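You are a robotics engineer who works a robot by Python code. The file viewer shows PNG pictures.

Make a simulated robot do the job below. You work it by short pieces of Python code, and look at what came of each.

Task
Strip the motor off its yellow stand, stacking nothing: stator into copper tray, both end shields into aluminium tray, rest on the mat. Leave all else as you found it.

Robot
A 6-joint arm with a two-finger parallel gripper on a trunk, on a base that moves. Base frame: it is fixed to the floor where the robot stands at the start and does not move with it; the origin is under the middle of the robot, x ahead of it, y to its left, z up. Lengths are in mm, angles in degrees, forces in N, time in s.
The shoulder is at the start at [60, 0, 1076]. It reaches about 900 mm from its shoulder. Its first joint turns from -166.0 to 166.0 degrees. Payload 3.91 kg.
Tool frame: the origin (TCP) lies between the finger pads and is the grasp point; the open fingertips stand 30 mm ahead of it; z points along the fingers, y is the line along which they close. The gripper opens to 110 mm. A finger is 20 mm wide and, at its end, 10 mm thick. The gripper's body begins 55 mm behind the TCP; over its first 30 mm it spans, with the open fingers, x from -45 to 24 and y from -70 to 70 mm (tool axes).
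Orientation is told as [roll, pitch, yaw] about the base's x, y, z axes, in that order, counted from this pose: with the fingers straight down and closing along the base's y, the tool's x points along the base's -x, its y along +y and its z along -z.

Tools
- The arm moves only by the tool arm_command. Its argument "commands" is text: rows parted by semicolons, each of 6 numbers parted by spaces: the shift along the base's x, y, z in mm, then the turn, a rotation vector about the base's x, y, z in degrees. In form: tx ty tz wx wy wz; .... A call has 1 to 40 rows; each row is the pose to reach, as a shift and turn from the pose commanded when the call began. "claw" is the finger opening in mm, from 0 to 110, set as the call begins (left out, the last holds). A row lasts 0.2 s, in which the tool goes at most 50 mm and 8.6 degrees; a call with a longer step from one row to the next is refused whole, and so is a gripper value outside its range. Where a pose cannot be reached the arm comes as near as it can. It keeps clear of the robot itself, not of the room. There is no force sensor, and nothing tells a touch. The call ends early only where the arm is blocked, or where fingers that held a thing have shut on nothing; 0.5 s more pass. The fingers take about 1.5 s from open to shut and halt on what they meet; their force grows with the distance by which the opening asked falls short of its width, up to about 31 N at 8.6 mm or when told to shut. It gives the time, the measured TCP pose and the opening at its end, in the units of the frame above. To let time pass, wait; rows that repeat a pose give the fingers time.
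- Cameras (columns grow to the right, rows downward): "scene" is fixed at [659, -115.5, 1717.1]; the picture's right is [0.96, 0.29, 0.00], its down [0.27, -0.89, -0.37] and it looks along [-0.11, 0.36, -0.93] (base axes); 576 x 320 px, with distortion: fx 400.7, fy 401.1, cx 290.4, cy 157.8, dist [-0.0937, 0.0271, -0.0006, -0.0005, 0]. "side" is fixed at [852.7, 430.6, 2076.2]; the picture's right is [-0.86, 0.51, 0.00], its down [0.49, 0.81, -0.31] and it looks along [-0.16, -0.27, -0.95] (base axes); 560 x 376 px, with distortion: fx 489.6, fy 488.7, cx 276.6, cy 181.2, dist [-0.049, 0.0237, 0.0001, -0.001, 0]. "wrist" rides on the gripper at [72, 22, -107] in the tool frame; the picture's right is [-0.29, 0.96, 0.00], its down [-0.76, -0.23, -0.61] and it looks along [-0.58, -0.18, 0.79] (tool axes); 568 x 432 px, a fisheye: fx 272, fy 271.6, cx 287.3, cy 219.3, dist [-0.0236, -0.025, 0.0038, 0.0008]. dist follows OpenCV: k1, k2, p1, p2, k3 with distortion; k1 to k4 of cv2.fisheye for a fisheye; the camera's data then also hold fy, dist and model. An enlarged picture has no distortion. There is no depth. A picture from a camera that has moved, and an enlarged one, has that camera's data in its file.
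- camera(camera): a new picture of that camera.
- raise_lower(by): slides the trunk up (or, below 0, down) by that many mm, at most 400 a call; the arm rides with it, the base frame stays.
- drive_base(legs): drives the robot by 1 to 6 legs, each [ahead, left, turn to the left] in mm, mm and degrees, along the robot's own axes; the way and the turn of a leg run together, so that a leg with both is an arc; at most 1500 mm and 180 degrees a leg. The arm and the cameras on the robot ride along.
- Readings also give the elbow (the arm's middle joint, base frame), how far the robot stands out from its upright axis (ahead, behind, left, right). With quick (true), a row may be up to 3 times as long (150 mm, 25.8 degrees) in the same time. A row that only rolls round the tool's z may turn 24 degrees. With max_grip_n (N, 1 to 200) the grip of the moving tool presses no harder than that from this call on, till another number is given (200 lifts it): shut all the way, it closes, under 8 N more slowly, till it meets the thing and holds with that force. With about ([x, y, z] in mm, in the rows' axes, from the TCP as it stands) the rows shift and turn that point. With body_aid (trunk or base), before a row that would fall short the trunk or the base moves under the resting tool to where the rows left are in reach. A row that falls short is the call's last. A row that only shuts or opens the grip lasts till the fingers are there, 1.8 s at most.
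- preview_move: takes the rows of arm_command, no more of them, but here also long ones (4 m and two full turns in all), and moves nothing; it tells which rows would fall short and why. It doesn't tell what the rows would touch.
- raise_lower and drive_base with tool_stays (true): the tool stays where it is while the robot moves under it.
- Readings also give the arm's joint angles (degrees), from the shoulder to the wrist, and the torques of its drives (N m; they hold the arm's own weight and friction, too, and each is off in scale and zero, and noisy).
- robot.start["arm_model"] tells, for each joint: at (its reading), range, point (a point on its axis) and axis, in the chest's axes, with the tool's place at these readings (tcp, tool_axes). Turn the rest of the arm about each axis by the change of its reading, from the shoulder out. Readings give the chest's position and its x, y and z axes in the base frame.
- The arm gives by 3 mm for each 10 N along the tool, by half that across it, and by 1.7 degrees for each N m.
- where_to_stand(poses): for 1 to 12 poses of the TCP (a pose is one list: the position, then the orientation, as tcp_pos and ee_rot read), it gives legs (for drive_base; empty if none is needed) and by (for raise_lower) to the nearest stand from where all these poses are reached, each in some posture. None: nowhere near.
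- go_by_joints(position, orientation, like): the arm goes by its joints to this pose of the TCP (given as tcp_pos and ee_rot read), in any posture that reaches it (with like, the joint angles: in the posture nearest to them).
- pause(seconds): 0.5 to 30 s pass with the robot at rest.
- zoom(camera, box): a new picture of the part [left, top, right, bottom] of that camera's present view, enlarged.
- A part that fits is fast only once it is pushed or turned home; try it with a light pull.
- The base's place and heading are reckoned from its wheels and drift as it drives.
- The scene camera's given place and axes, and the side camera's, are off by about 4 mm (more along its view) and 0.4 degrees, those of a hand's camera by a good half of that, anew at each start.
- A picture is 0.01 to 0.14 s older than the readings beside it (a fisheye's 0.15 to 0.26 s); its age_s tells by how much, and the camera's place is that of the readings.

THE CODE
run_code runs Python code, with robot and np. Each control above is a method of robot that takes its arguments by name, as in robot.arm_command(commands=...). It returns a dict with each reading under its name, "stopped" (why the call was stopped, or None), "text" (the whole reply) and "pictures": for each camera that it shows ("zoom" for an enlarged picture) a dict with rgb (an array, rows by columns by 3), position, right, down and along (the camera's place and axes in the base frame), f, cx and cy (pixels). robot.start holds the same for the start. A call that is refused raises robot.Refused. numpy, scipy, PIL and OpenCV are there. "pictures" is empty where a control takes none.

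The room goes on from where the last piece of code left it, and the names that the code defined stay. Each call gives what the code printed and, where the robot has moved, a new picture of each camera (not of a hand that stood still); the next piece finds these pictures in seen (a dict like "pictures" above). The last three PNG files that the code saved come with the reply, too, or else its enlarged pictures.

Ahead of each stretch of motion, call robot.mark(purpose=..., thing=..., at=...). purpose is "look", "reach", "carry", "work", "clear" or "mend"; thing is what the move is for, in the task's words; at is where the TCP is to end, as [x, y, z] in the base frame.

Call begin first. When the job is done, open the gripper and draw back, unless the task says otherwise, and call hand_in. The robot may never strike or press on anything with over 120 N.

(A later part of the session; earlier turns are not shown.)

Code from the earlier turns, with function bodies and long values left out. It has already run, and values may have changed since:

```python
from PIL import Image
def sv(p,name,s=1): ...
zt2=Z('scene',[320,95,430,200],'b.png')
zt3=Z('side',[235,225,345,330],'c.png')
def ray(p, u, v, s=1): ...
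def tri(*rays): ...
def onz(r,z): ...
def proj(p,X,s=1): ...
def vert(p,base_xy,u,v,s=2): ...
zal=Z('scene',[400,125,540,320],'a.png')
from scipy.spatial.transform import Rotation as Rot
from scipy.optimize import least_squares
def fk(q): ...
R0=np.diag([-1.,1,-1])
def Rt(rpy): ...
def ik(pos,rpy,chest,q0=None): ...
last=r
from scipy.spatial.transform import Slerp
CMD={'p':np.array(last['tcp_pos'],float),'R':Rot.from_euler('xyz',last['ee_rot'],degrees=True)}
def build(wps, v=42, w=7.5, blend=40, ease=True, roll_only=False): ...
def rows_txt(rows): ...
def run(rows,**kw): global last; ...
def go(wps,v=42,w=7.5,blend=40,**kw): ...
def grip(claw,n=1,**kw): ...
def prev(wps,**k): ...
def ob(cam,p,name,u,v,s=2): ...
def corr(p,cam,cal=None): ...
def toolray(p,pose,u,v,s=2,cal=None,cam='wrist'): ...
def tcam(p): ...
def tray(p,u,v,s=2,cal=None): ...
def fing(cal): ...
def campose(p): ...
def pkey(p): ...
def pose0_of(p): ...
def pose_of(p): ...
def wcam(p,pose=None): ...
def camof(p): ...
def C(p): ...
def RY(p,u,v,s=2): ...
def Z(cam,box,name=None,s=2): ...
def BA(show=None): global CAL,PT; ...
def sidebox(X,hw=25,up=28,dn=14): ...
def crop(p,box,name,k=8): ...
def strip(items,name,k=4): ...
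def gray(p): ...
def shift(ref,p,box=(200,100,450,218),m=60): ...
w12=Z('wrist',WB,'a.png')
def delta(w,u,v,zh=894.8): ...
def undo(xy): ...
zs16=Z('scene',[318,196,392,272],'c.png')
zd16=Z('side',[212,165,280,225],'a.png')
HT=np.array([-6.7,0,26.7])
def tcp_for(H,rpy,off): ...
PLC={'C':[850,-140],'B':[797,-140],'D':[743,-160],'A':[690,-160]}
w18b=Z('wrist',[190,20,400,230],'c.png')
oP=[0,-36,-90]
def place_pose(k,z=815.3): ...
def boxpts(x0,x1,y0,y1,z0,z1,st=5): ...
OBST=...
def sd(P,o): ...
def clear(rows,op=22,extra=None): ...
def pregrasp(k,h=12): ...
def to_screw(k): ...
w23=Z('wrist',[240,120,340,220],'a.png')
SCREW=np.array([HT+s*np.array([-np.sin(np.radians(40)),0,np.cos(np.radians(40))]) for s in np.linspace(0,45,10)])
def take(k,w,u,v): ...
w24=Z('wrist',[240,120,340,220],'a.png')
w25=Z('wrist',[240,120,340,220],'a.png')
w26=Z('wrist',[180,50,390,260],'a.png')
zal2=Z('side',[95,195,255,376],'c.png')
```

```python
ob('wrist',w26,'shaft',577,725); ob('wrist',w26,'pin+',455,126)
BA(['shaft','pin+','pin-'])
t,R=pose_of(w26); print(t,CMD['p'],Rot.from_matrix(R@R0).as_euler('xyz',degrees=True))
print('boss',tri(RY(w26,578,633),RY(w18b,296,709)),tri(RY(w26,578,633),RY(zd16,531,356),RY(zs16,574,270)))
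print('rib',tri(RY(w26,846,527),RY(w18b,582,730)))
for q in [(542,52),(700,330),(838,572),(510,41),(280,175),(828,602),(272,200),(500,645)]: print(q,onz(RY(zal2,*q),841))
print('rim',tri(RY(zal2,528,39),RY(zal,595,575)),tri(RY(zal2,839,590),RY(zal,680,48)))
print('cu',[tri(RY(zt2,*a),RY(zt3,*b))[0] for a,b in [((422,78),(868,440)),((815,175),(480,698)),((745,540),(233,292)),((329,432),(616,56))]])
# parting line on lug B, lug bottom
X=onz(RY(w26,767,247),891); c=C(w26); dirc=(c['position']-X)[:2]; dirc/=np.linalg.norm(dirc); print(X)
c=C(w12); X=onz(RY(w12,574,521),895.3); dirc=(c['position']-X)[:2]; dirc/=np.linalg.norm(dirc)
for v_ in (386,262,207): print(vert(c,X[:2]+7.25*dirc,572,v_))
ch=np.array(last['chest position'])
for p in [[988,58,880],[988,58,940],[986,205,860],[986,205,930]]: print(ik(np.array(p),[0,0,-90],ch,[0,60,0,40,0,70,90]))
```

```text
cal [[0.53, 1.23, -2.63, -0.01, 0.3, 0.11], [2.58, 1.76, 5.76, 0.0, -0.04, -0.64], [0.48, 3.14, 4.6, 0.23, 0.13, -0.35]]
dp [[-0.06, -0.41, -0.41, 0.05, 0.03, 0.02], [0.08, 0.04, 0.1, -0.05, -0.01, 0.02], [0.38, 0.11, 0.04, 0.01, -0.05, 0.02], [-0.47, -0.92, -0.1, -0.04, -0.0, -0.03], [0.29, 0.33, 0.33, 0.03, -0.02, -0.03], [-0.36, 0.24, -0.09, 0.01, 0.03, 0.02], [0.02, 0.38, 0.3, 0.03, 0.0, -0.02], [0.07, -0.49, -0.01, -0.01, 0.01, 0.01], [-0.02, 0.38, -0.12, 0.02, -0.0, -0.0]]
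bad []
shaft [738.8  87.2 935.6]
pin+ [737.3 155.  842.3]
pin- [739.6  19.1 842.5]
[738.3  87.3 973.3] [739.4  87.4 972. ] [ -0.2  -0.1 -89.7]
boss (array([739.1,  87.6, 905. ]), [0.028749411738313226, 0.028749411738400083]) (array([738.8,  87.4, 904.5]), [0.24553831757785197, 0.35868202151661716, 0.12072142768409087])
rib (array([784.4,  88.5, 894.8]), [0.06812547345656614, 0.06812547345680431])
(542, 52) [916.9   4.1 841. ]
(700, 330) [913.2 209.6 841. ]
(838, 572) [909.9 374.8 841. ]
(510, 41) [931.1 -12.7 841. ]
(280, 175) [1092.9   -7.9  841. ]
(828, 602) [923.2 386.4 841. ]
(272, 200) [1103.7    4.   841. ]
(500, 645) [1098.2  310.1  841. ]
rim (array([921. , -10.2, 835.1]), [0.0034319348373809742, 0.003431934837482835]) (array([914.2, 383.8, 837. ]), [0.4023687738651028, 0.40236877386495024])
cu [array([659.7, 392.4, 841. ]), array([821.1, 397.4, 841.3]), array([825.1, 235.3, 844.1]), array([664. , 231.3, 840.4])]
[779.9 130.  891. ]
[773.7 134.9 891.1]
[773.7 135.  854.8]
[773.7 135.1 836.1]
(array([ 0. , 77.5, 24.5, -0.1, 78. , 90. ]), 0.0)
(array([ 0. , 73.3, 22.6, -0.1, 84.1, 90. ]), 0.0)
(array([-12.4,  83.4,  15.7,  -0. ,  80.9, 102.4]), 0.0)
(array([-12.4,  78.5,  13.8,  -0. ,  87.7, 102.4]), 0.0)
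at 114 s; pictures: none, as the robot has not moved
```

```python
g=np.array([739.8,87.5,925.0])
robot.mark(purpose='reach',thing='end shield',at=list(g))
go([(g,None)],v=20)
r=grip(0)
if 30<r['grip_width']<36:
    robot.mark(purpose='carry',thing='end shield',at=list(g+[0,0,96]))
    go([(g+[0,0,14],None),(g+[0,0,96],None)],v=[6,22],blend=3)
w27=Z('wrist',[160,20,420,260],'a.png',1.5); zs27=Z('scene',[300,180,420,295],'b.png'); s27=Z('side',[195,145,295,250],'c.png')
```

```text
t 114.7 cmd [739.8  87.5 925. ] [  0.   0. -90.] got [738.7, 87.1, 924.6] [-0.2, -0.1, -89.6] grip 49.8 stopped None 
  q [-4.0, 37.6, 0.0, 95.3, 0.0, 47.2, 93.6] tau [-0.25, -14.3, -0.75, -5.78, 0.08, -0.22, 0.22] chest [257.0, 59.1, 1075.8]
t 115.5 cmd [739.8  87.5 925. ] [  0.   0. -90.] got [737.3, 86.7, 926.6] [0.0, -0.1, -89.6] grip 33.4 stopped None 
  q [-4.1, 37.4, 0.0, 95.5, -0.1, 47.0, 93.6] tau [-0.84, -13.52, -0.64, -5.07, 0.11, -0.1, 0.25] chest [257.0, 59.1, 1075.8]
t 117.5 cmd [ 739.8   87.5 1021. ] [  0.   0. -90.] got [738.9, 86.5, 1021.7] [-0.1, -0.1, -89.6] grip 33.4 stopped None 
  q [-4.1, 27.3, 0.0, 90.9, -0.1, 61.8, 93.6] tau [-1.11, -13.61, -0.6, -7.9, 0.04, -0.17, 0.27] chest [256.9, 59.1, 1075.7]
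at 117 s; pictures: scene, wrist, side, a.png, b.png, c.png
```

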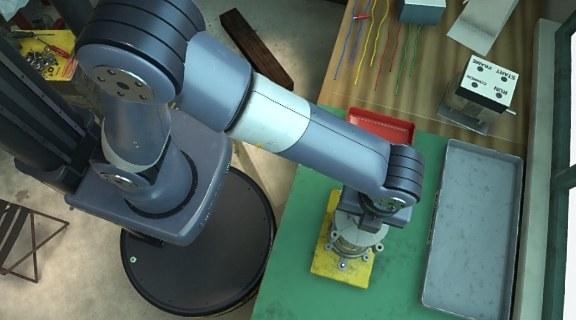

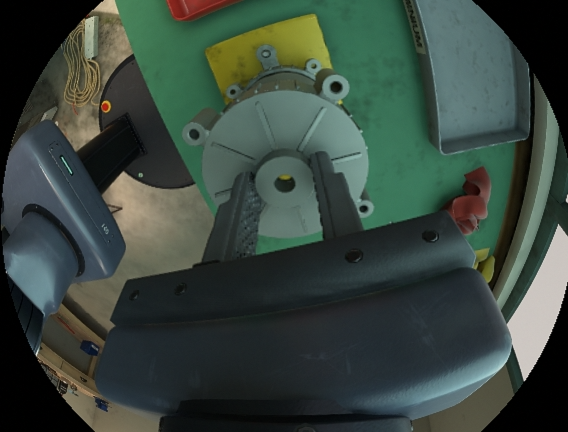

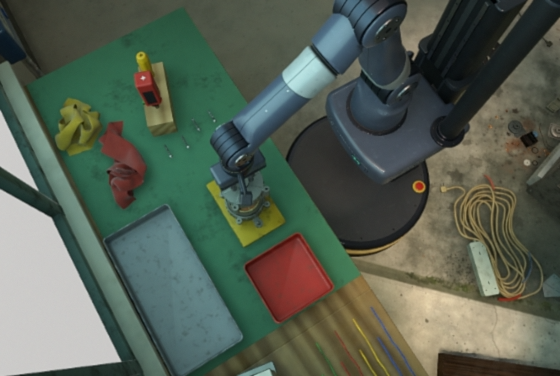

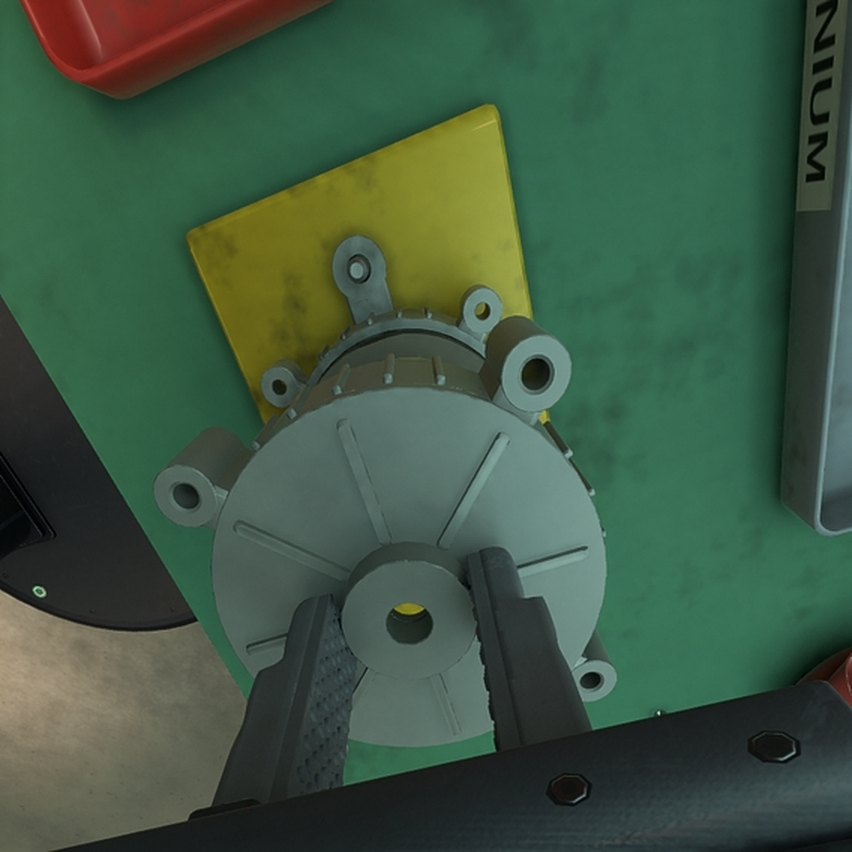

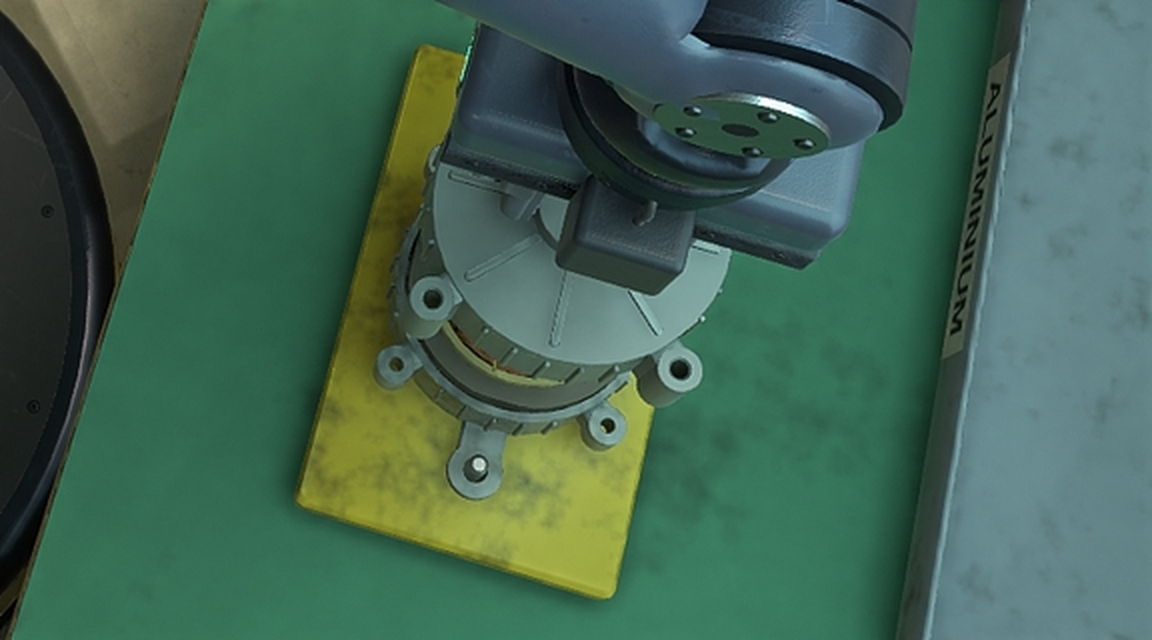

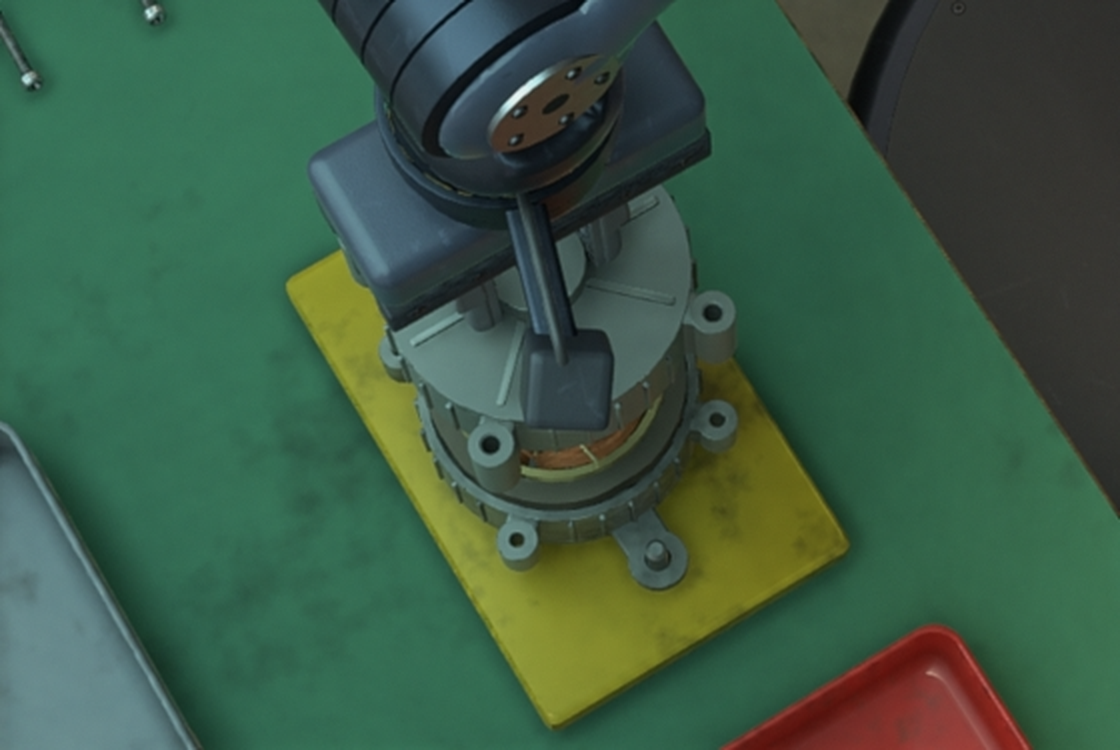

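```python
robot.mark(purpose='carry',thing='end shield',at=[988,60,875.5])
go([([825,78,1021],None),([988,60,938],None),([988,60,890],None),([988,60,875.5],None)],v=[40,40,24,7],blend=25)
zs28=Z('scene',[318,196,392,272],'a.png'); zd28=Z('side',[212,165,280,230],'b.png'); w28=Z('wrist',[130,10,430,270],'c.png',1.5)
```

```text
t 120.1 cmd [988.   60.  875.5] [  0.   0. -90.] got [987.9, 59.6, 875.7] [0.0, -0.1, -89.6] grip 33.4 stopped None 
  q [-0.3, 77.4, 0.0, 25.1, 0.0, 77.4, 89.8] tau [-0.13, -24.95, -0.61, -8.57, 0.05, -0.03, 0.21] chest [257.5, 59.5, 1075.5]
at 120 s; pictures: scene, wrist, side, a.png, b.png, c.png
```

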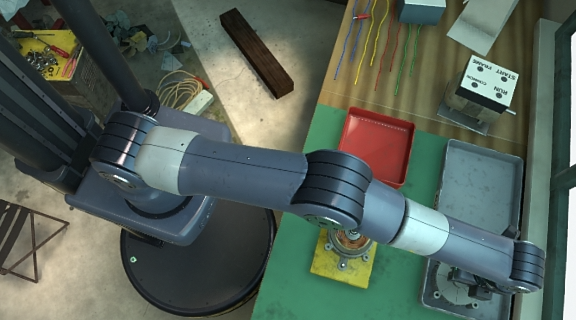

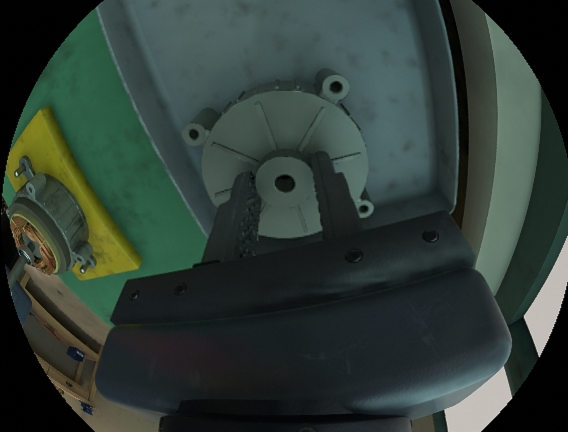

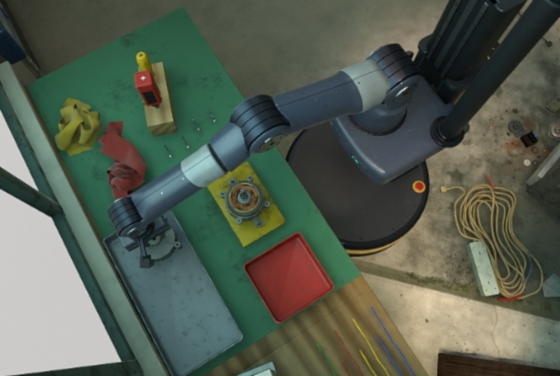

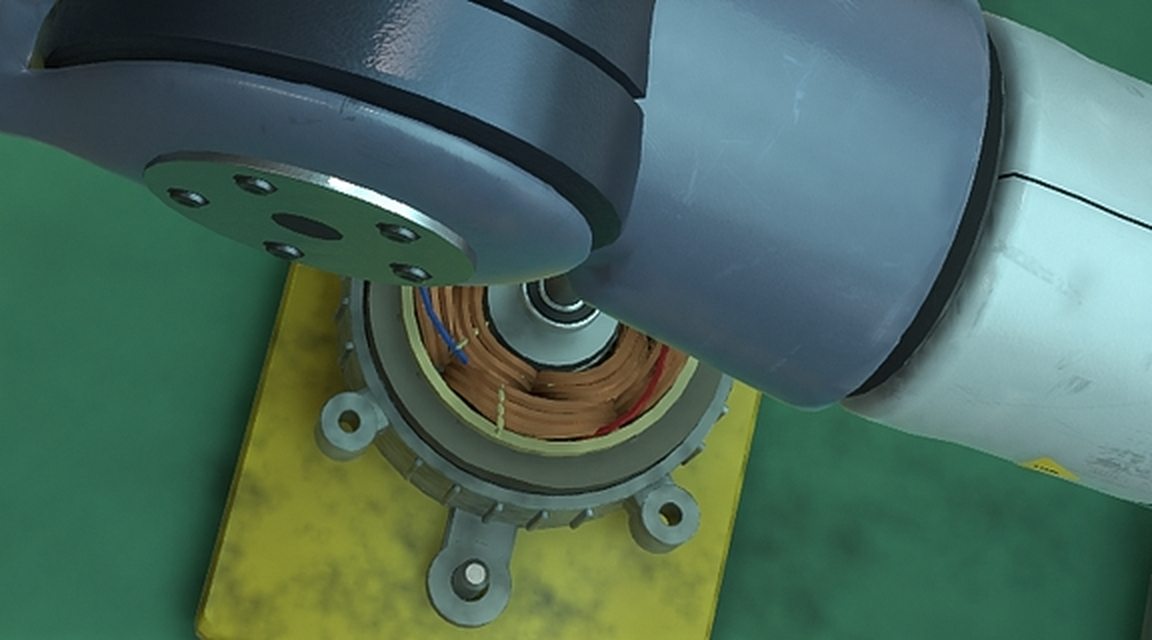

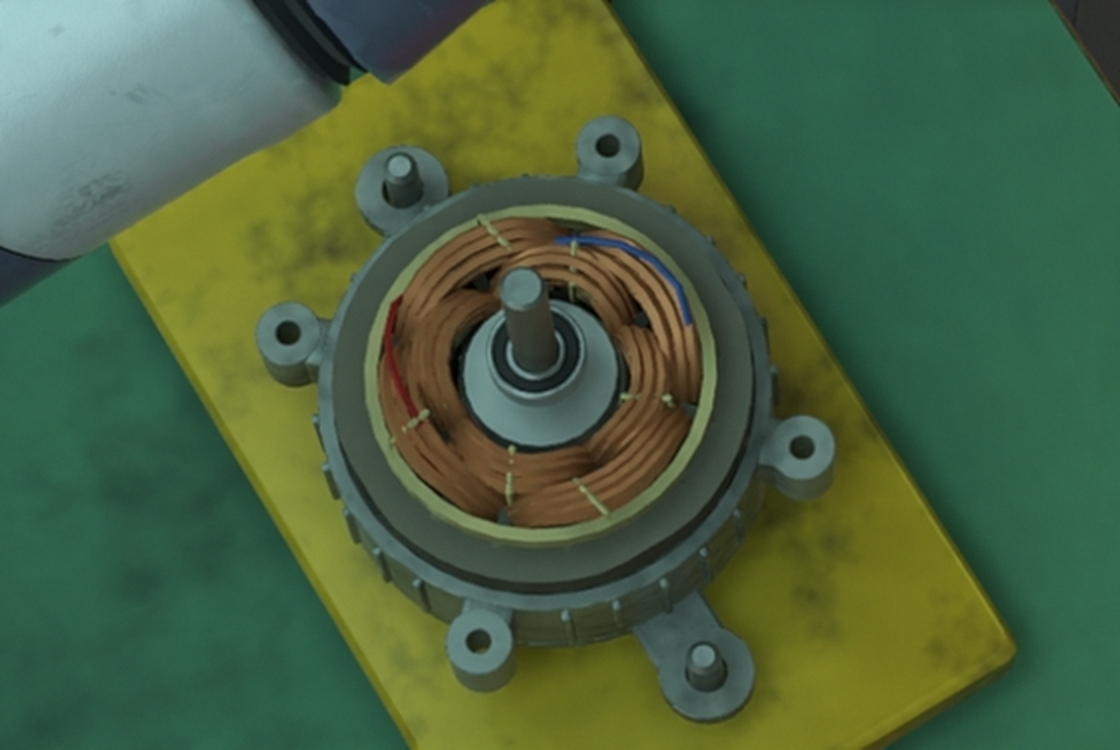

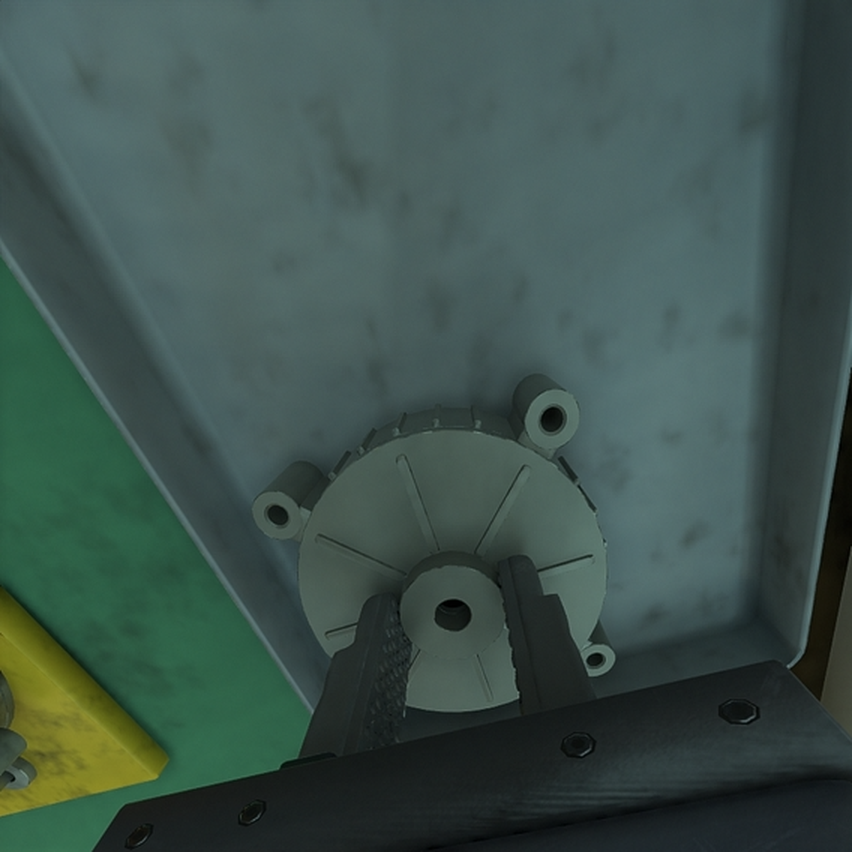

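```python
b1=Z('side',[140,220,190,270])
robot.mark(purpose='clear',thing='end shield',at=list(CMD['p']))
grip(48)
b2=Z('side',[140,220,190,270])
w29=Z('wrist',[130,10,430,270]); print(shift(w28,w29,(330,240,400,310),20))
w29m=Z('wrist',[0,160,125,285],'a.png'); strip([(b1,[200,0,1000,750]),(b2,[200,0,1000,750])],'b.png',1.6)
```

```text
t 120.6 cmd [988.   60.  875.5] [  0.   0. -90.] got [987.9, 59.6, 875.9] [-0.1, -0.1, -89.6] grip 48.3 stopped None 
  q [-0.3, 77.5, 0.0, 24.9, -0.1, 77.6, 89.8] tau [-0.73, -23.07, -0.62, -8.07, 0.06, -0.1, 0.26] chest [257.4, 59.5, 1075.5]
(np.int64(0), 0.2, 0.99)
at 121 s; pictures: scene, wrist, side, a.png, b.png
```

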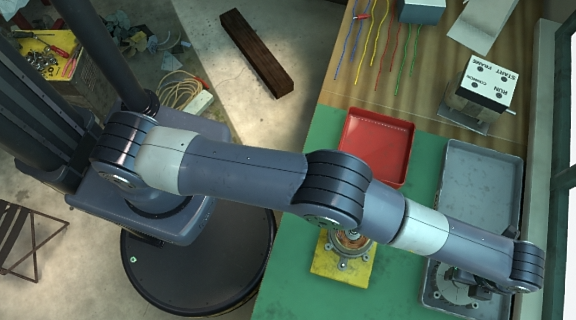

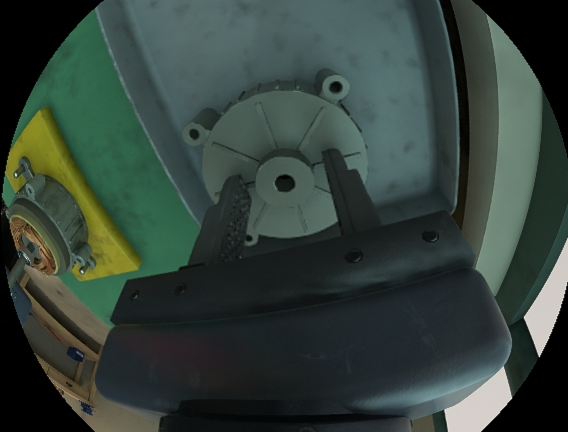

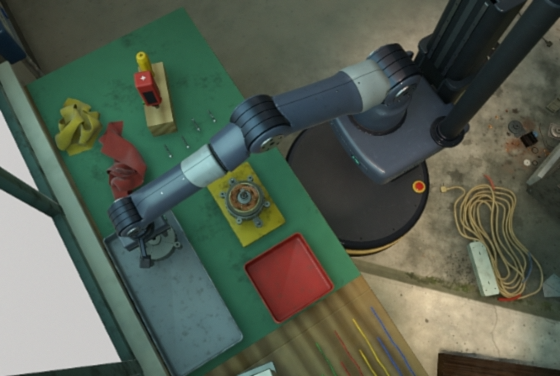

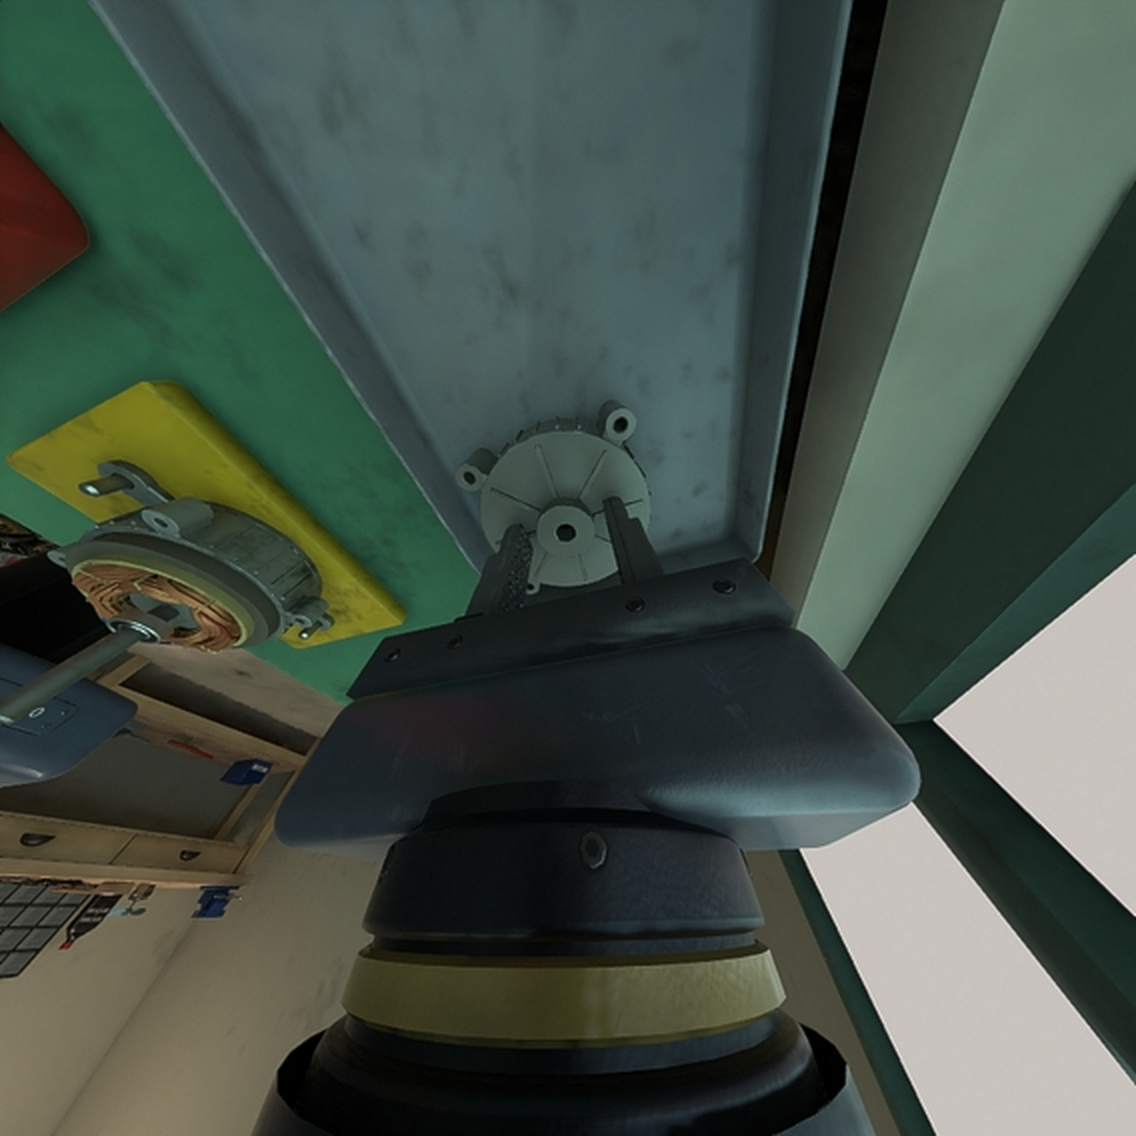

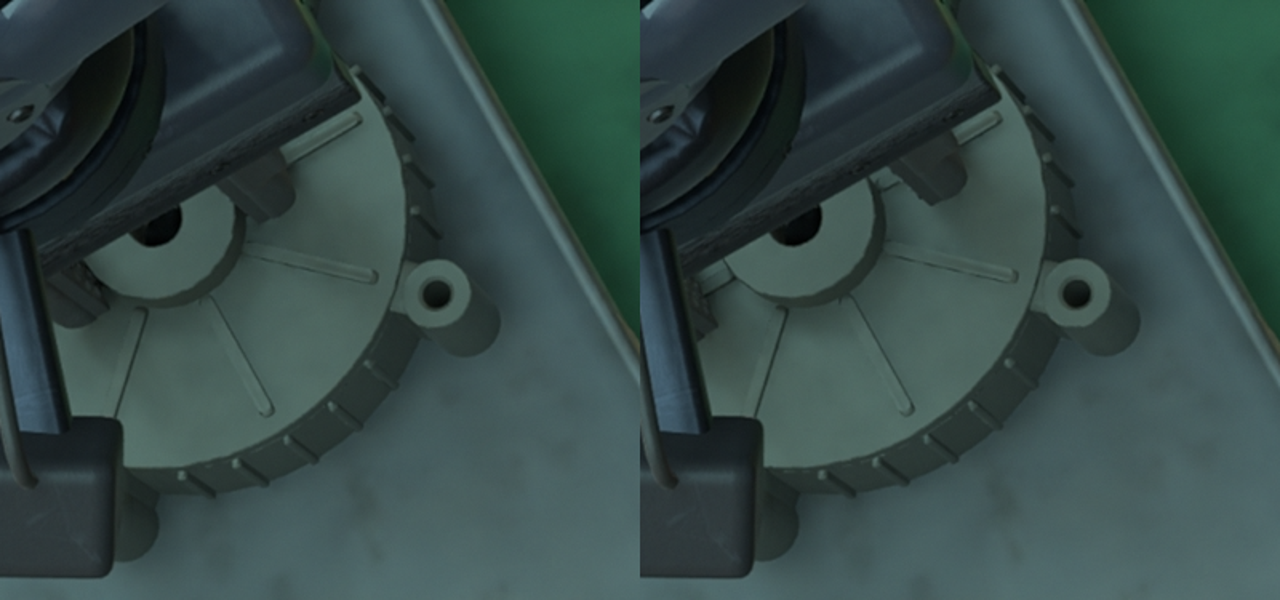

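```python
w29n=Z('wrist',[14,195,94,275],'a.png')
from PIL import ImageDraw
CEN=np.array([738.8,87.3])
def overlay(p,circs,name,s=2,cen=None):
    cen=CEN if cen is None else cen
    im=Image.fromarray(p['rgb']); im=im.resize((int(im.width*s),int(im.height*s)),Image.LANCZOS); d=ImageDraw.Draw(im); c=C(p)
    for (r_,z_),col in zip(circs,['red','cyan','magenta','yellow','lime','white','orange','blue']):
        for a in np.linspace(0,2*np.pi,72,endpoint=False):
            u,v=proj(c,[cen[0]+r_*np.cos(a),cen[1]+r_*np.sin(a),z_],s); d.ellipse([u-1,v-1,u+1,v+1],fill=col)
    im.save(name)
def fitc(p,pts,cen=None,s=2,z0=860):
    cen=CEN if cen is None else cen
    f=lambda x:[np.linalg.norm(onz(RY(p,*q,s),x[1])[:2]-cen)-x[0] for q in pts]
    r=least_squares(f,[30,z0]); return r.x,np.round(r.fun,1)
print('core top',fitc(zd28,[(333,385),(753,385),(540,176),(545,586)]))
print('ins ring',fitc(zd28,[(364,374),(717,374),(540,204),(542,543)]))
print('rotor',fitc(zd28,[(464,372),(618,372),(541,446)]))
print('bearing',fitc(zd28,[(486,348),(586,348),(536,397),(550,302)]))
print('lug',tri(RY(zd28,288,333),RY(zs28,671,514)),tri(RY(zd28,607,146),RY(zs28,349,420)))
print('wire',tri(RY(zd28,556,241),RY(zs28,466,361)),tri(RY(zd28,401,298),RY(zs28,597,433)))
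```

```text
core top (array([ 47.1, 866.5]), array([-0.6, -0.2,  0.4,  0.4]))
ins ring (array([ 39.1, 871.9]), array([ 0.1, -0.1,  0. ,  0. ]))
rotor (array([ 17.1, 871.8]), array([-0.,  0., -0.]))
bearing (array([ 11. , 889.7]), array([-0. , -0.1,  0.1,  0. ]))
lug (array([782. ,  46.2, 857.3]), [0.099994311536898, 0.09999431153686585]) (array([698.1,  44.2, 857.4]), [0.07375214008240602, 0.07375214008229004])
wire (array([721.4,  63.8, 876.1]), [0.007890209342737204, 0.007890209342635958]) (array([757.4,  57. , 873.3]), [0.0908073514701382, 0.09080735147029693])
at 121 s; pictures: a.png
```

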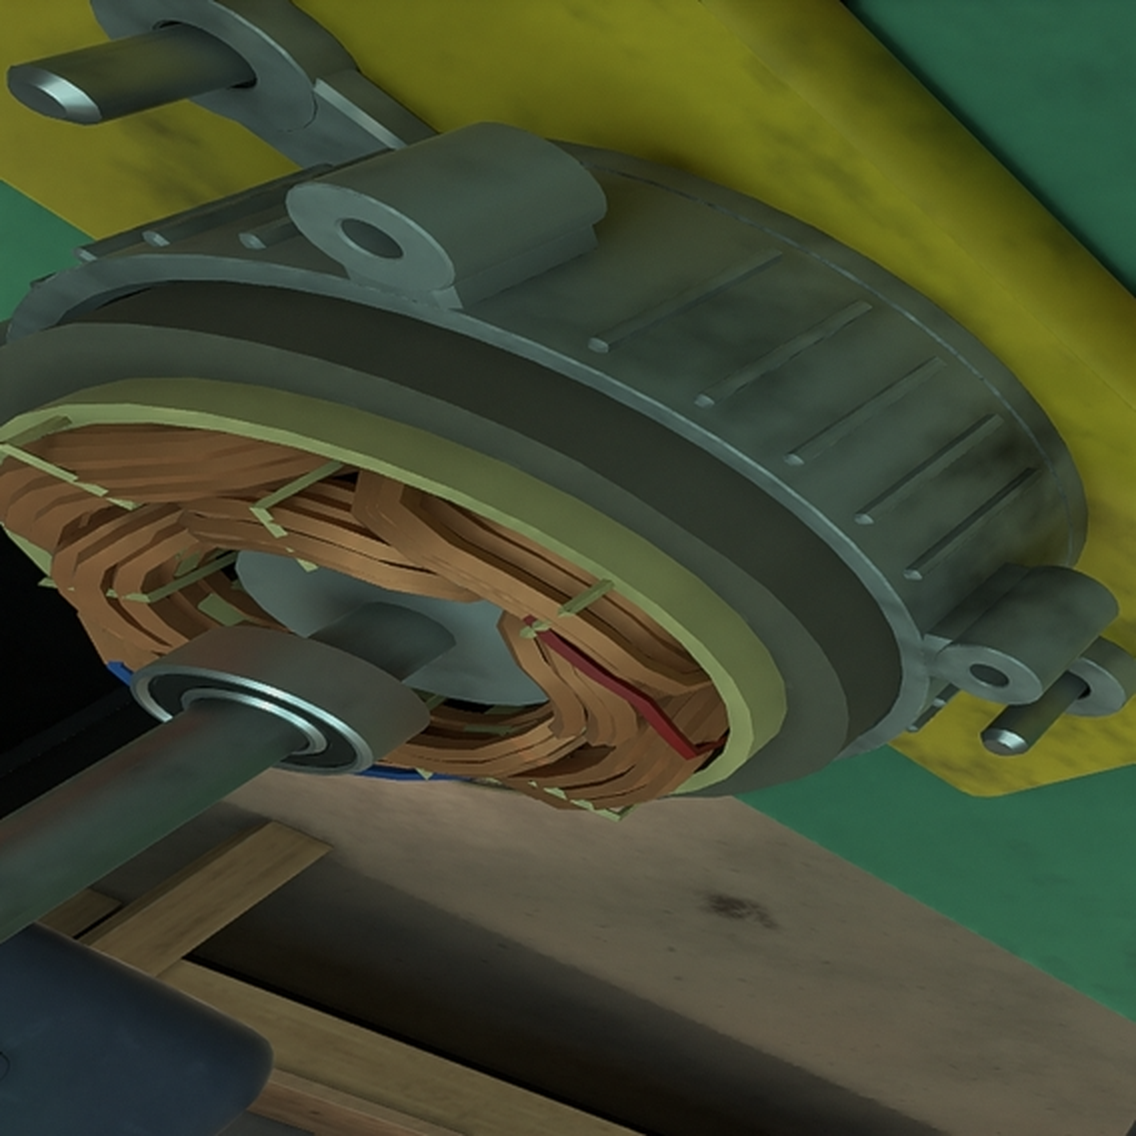

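```python
RT=np.array([-1.7,0,21.7]); oR=[0,-45,-90]; oRp=[0,45,-90]
gR=tcp_for([738.8,87.2,909],oR,RT)+[0.8,0.2,-1.0]; pR=tcp_for([860,30,821],oRp,RT)
print(gR,ik(gR,oR,ch,[0,40,0,90,0,50,80]),ik(gR+[0,0,90],oR,ch,[0,40,0,90,0,50,80]),pR,ik(pR,oRp,ch,[0,40,0,90,0,50,80]))
OBST['motor']=('c',739,87,68,878); OBST['sh1']=('c',988,60,68,857)
c=CMD['p']
rows=build([(c+[0,0,35],None),(gR+[45,0,70],[0,-40,-90]),(gR+[0,0,60],oR),(gR+[0,0,22],oR)],v=[25,44,40,22],w=8.2,blend=28)
if clear(rows[1:],30)>3:
    robot.mark(purpose='reach',thing='rotor',at=list(gR)); run(rows[:2]) if False else None
    run(rows)
w30=Z('wrist',[200,90,380,270],'a.png'); zs30=Z('scene',[300,180,420,295],'b.png')
```

```text
[739.6 103.9 922.1] (array([-24.3,  49.7,  87.6, -43. ,  71.2, 139.3]), 0.0) (array([-24.3,  39.4,  86.1, -40.9,  80. , 131.1]), 0.0) [860.   15.9 837.5] (array([19. , 71.4, 58.3, 44. , 74. , 49.1]), 0.0)
10 {'body': {'motor': 88, 'shaft': 68, 'driver': 259, 'ydrv': 360, 'block': 248, 'mat': 140, 'al': 121, 'cu': 99, 'sh1': 107}, 'fing': {'motor': 37, 'shaft': 8, 'driver': 291, 'ydrv': 391, 'block': 266, 'mat': 78, 'al': 37, 'cu': 150, 'sh1': 23}}
t 123.2 cmd [739.6 103.9 944.1] [  0. -45. -90.] got [738.7, 103.0, 945.5] [-0.2, -45.0, -89.6] grip 48.3 stopped None 
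  q [-24.4, 46.5, 0.0, 88.0, -42.3, 73.1, 137.0] tau [-0.87, -16.14, -0.59, -4.82, -0.41, 0.31, 0.26] chest [255.5, 59.2, 1076.3]
at 123 s; pictures: scene, wrist, side, a.png, b.png
```

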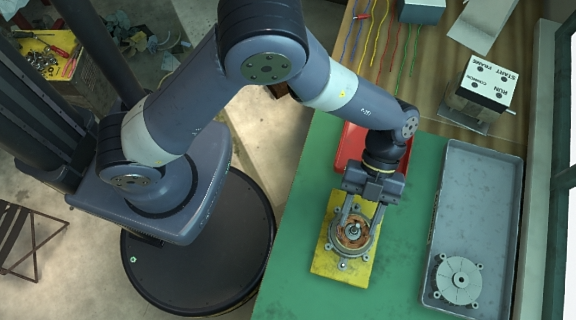

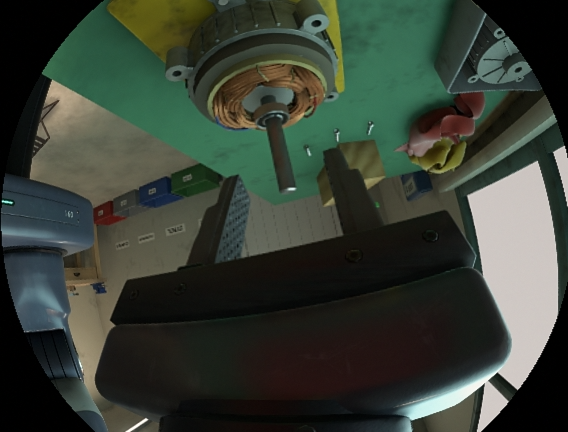

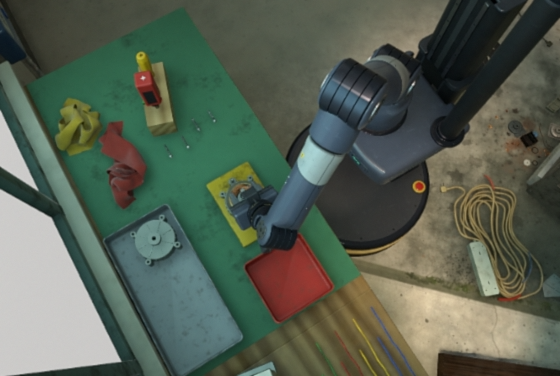

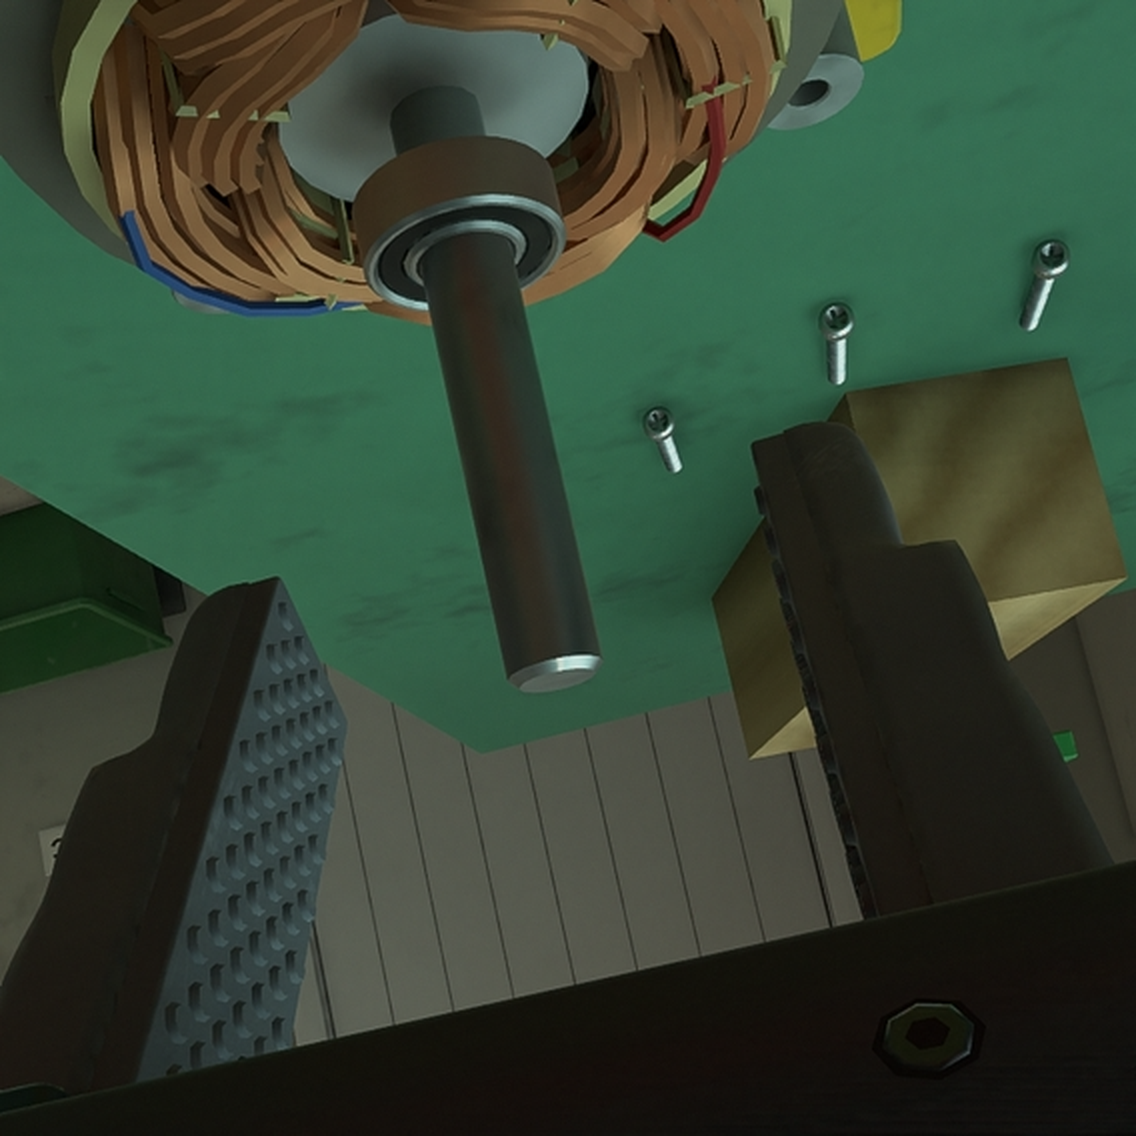

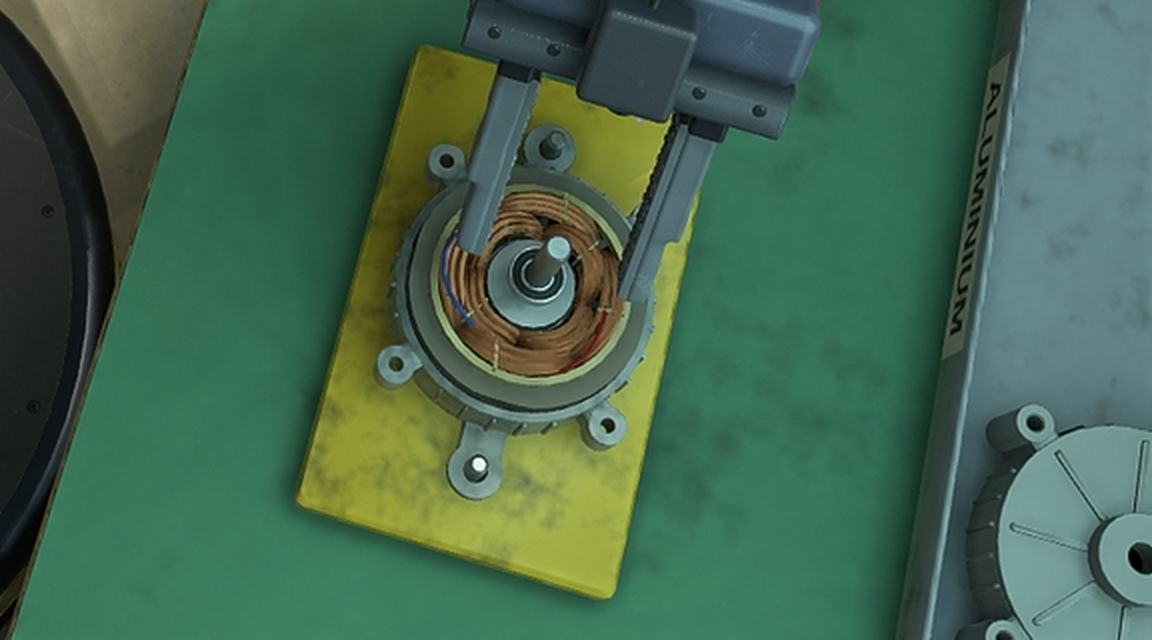

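```python
t,R=pose_of(w30); X,e=tri(RY(w30,556,681),RY(zs30,558,247)); print(X,e,t+R@RT,tri(RY(w30,466,256),RY(zs30,538,270)))
d=np.r_[X[:2],X[2]-26.6]-(t+R@RT); print(d)
assert np.abs(d[:2]).max()<2.5
gR=CMD['p']+d
robot.mark(purpose='reach',thing='rotor',at=list(gR))
go([(gR,None)],v=12,claw=24)
r=grip(0)
if 7<r['grip_width']<11.5:
    robot.mark(purpose='carry',thing='rotor',at=list(gR+[0,0,88]))
    go([(gR+[0,0,14],None),(gR+[0,0,88],None)],v=[6,18],blend=3)
w31=Z('wrist',[170,0,380,210],'a.png'); zs31=Z('scene',[300,170,420,285],'b.png')
```

```text
[739.3  87.3 935.3] [0.08855670735795514, 0.08855670735823261] [738.6  87.  931.3] (array([739.2,  88.4, 889.1]), [0.5127915216799261, 0.5127915216800764])
[  0.7   0.4 -22.7]
t 124.1 cmd [740.3 104.3 921.5] [  0. -45. -90.] got [739.1, 103.7, 921.6] [-0.3, -45.0, -89.6] grip 23.5 stopped None 
  q [-24.5, 49.5, 0.0, 87.8, -42.9, 71.1, 139.0] tau [-0.98, -15.84, -0.69, -5.03, -0.37, 0.44, 0.26] chest [255.4, 59.2, 1076.3]
t 124.8 cmd [740.3 104.3 921.5] [  0. -45. -90.] got [739.2, 103.3, 921.9] [-0.3, -45.2, -89.6] grip 9.6 stopped None 
  q [-24.4, 49.4, 0.0, 87.8, -43.0, 71.2, 138.9] tau [-0.61, -16.44, -0.73, -4.9, -0.52, 0.47, 0.24] chest [255.5, 59.2, 1076.2]
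t 126.8 cmd [ 740.3  104.3 1009.5] [  0. -45. -90.] got [739.9, 103.6, 1009.8] [-0.4, -45.0, -89.4] grip 9.5 stopped None 
  q [-24.4, 39.4, 0.0, 86.2, -40.9, 79.8, 130.8] tau [-0.85, -15.99, -0.69, -6.69, -0.99, 0.69, 0.24] chest [255.4, 59.2, 1076.2]
at 127 s; pictures: scene, wrist, side, a.png, b.png
```

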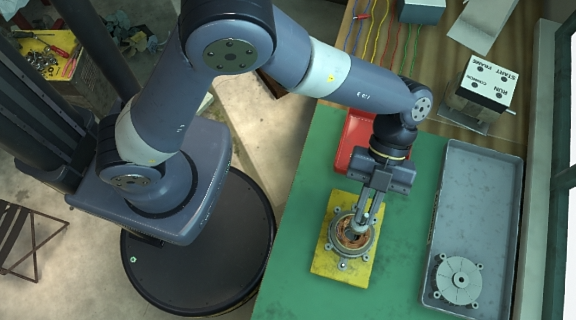

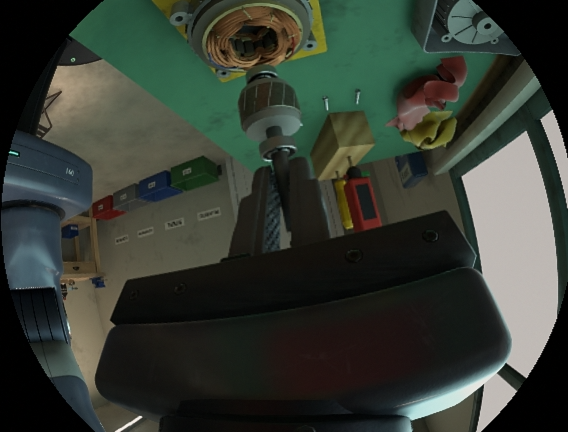

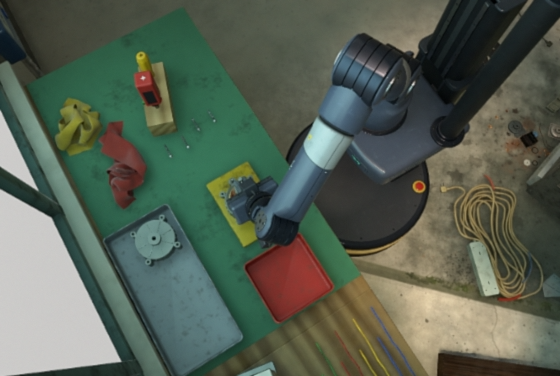

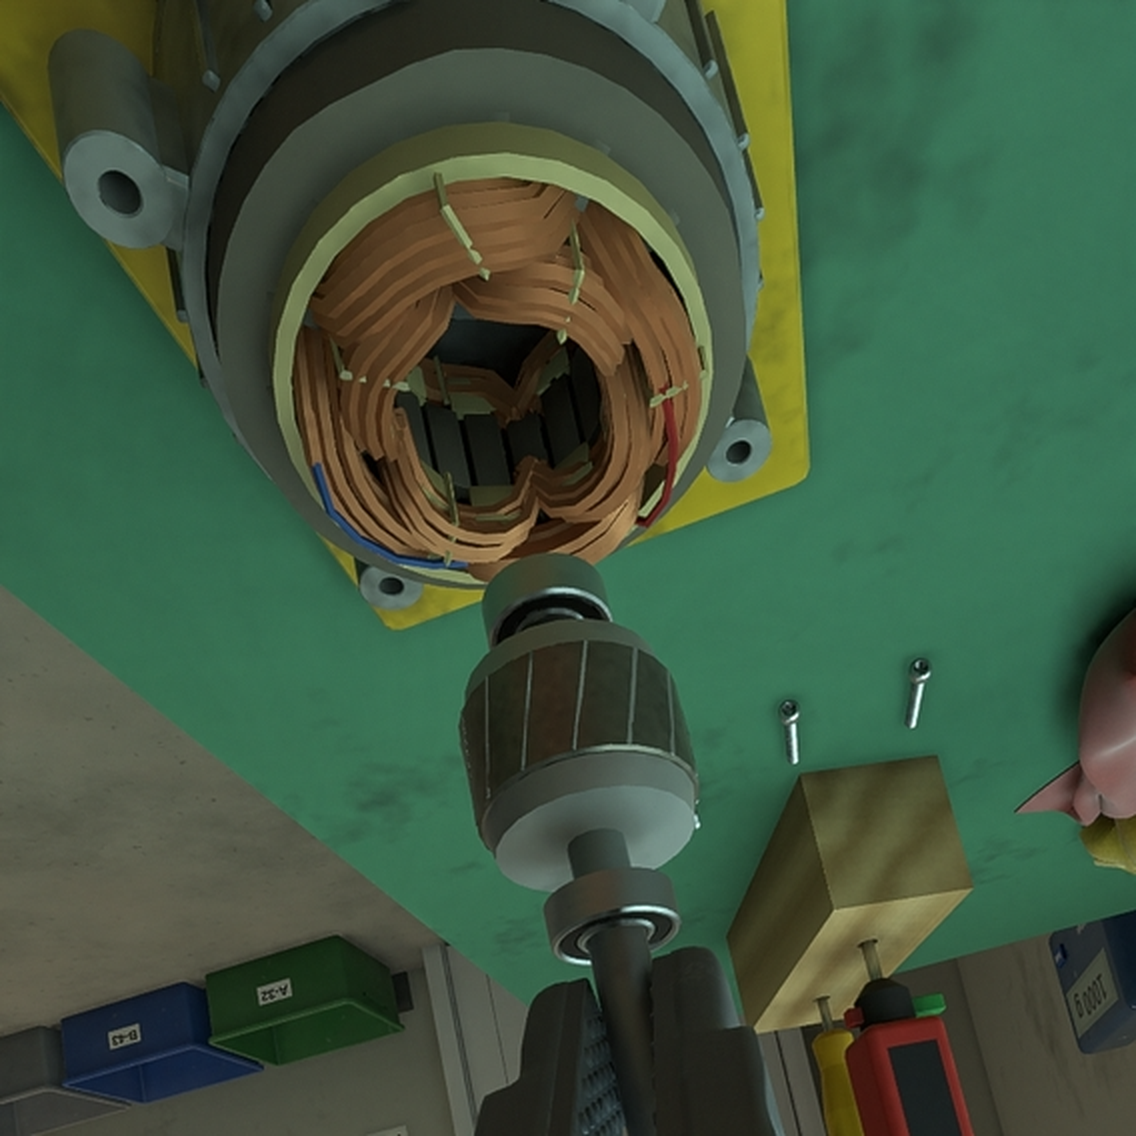

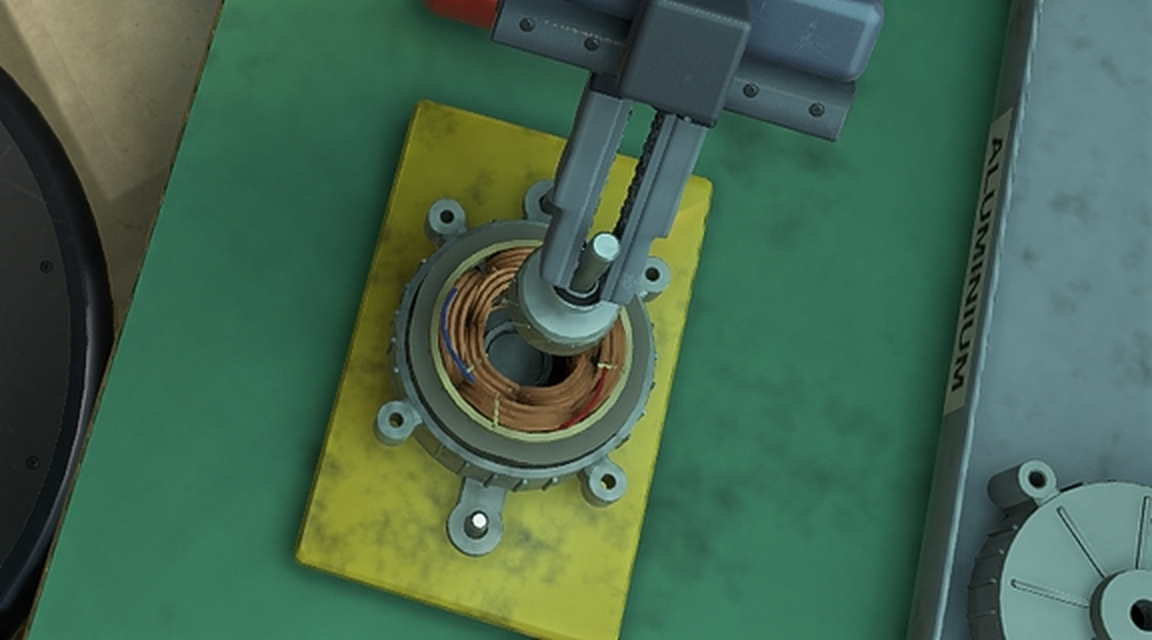

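```python
t,R=pose_of(w31); A=t+R@RT
def dax(r): 
    o,d=r; n=np.cross(d,[0,0,1]); n/=np.linalg.norm(n); return (A-o)@n
rr=[dax(RY(w31,461,735)),dax(RY(w31,696,765))]; print(A,rr); Rr=abs(rr[0]-rr[1])/2
ax=np.array([np.sin(np.pi/4),0,np.cos(np.pi/4)]); pe=np.array([ax[2],0,-ax[0]])
ROT=np.array([RT+s*ax+r_*(np.cos(a)*pe+np.sin(a)*np.array([0,1,0])) for s,r_ in [(-27,5),(20,11),(38,17),(43,19),(66,19),(71,17),(90,11)] for a in np.linspace(0,6.28,12)])
pR=tcp_for([860,35,802.6+Rr],oRp,RT)+[0,0,-0.3]
om=Slerp([0,1],Rot.concatenate([CMD['R'],Rot.from_euler('xyz',oRp,degrees=True)]))
OBST.pop('shaft'); OBST['stand']=('b',672,806,-14,188,817)
rows=build([([845,55,950],om(0.6)),(pR+[0,0,22],oRp),(pR+[0,0,4],oRp)],v=[36,36,9],w=7.5,blend=30)
if clear(rows,10,ROT)>0:
    robot.mark(purpose='carry',thing='rotor',at=list(pR)); run(rows)
w32=Z('wrist',[190,20,380,210],'a.png'); zd32=Z('side',[170,180,240,250],'b.png'); zs32=Z('scene',[375,205,445,285],'c.png')
```

```text
[739.6  87.8 995.5] [np.float64(-18.482865939196905), np.float64(18.96191970780634)]
15 {'body': {'motor': 38, 'driver': 29, 'ydrv': 126, 'block': 83, 'mat': 46, 'al': 30, 'cu': 169, 'sh1': 37, 'stand': 47}, 'fing': {'motor': 30, 'driver': 203, 'ydrv': 302, 'block': 173, 'mat': 11, 'al': 39, 'cu': 174, 'sh1': 41, 'stand': 35}, 'load': {'motor': -3, 'driver': 237, 'ydrv': 337, 'block': 207, 'mat': 4, 'al': 39, 'cu': 97, 'sh1': 42, 'stand': 35}}
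at 127 s; pictures: a.png, b.png, c.png
```

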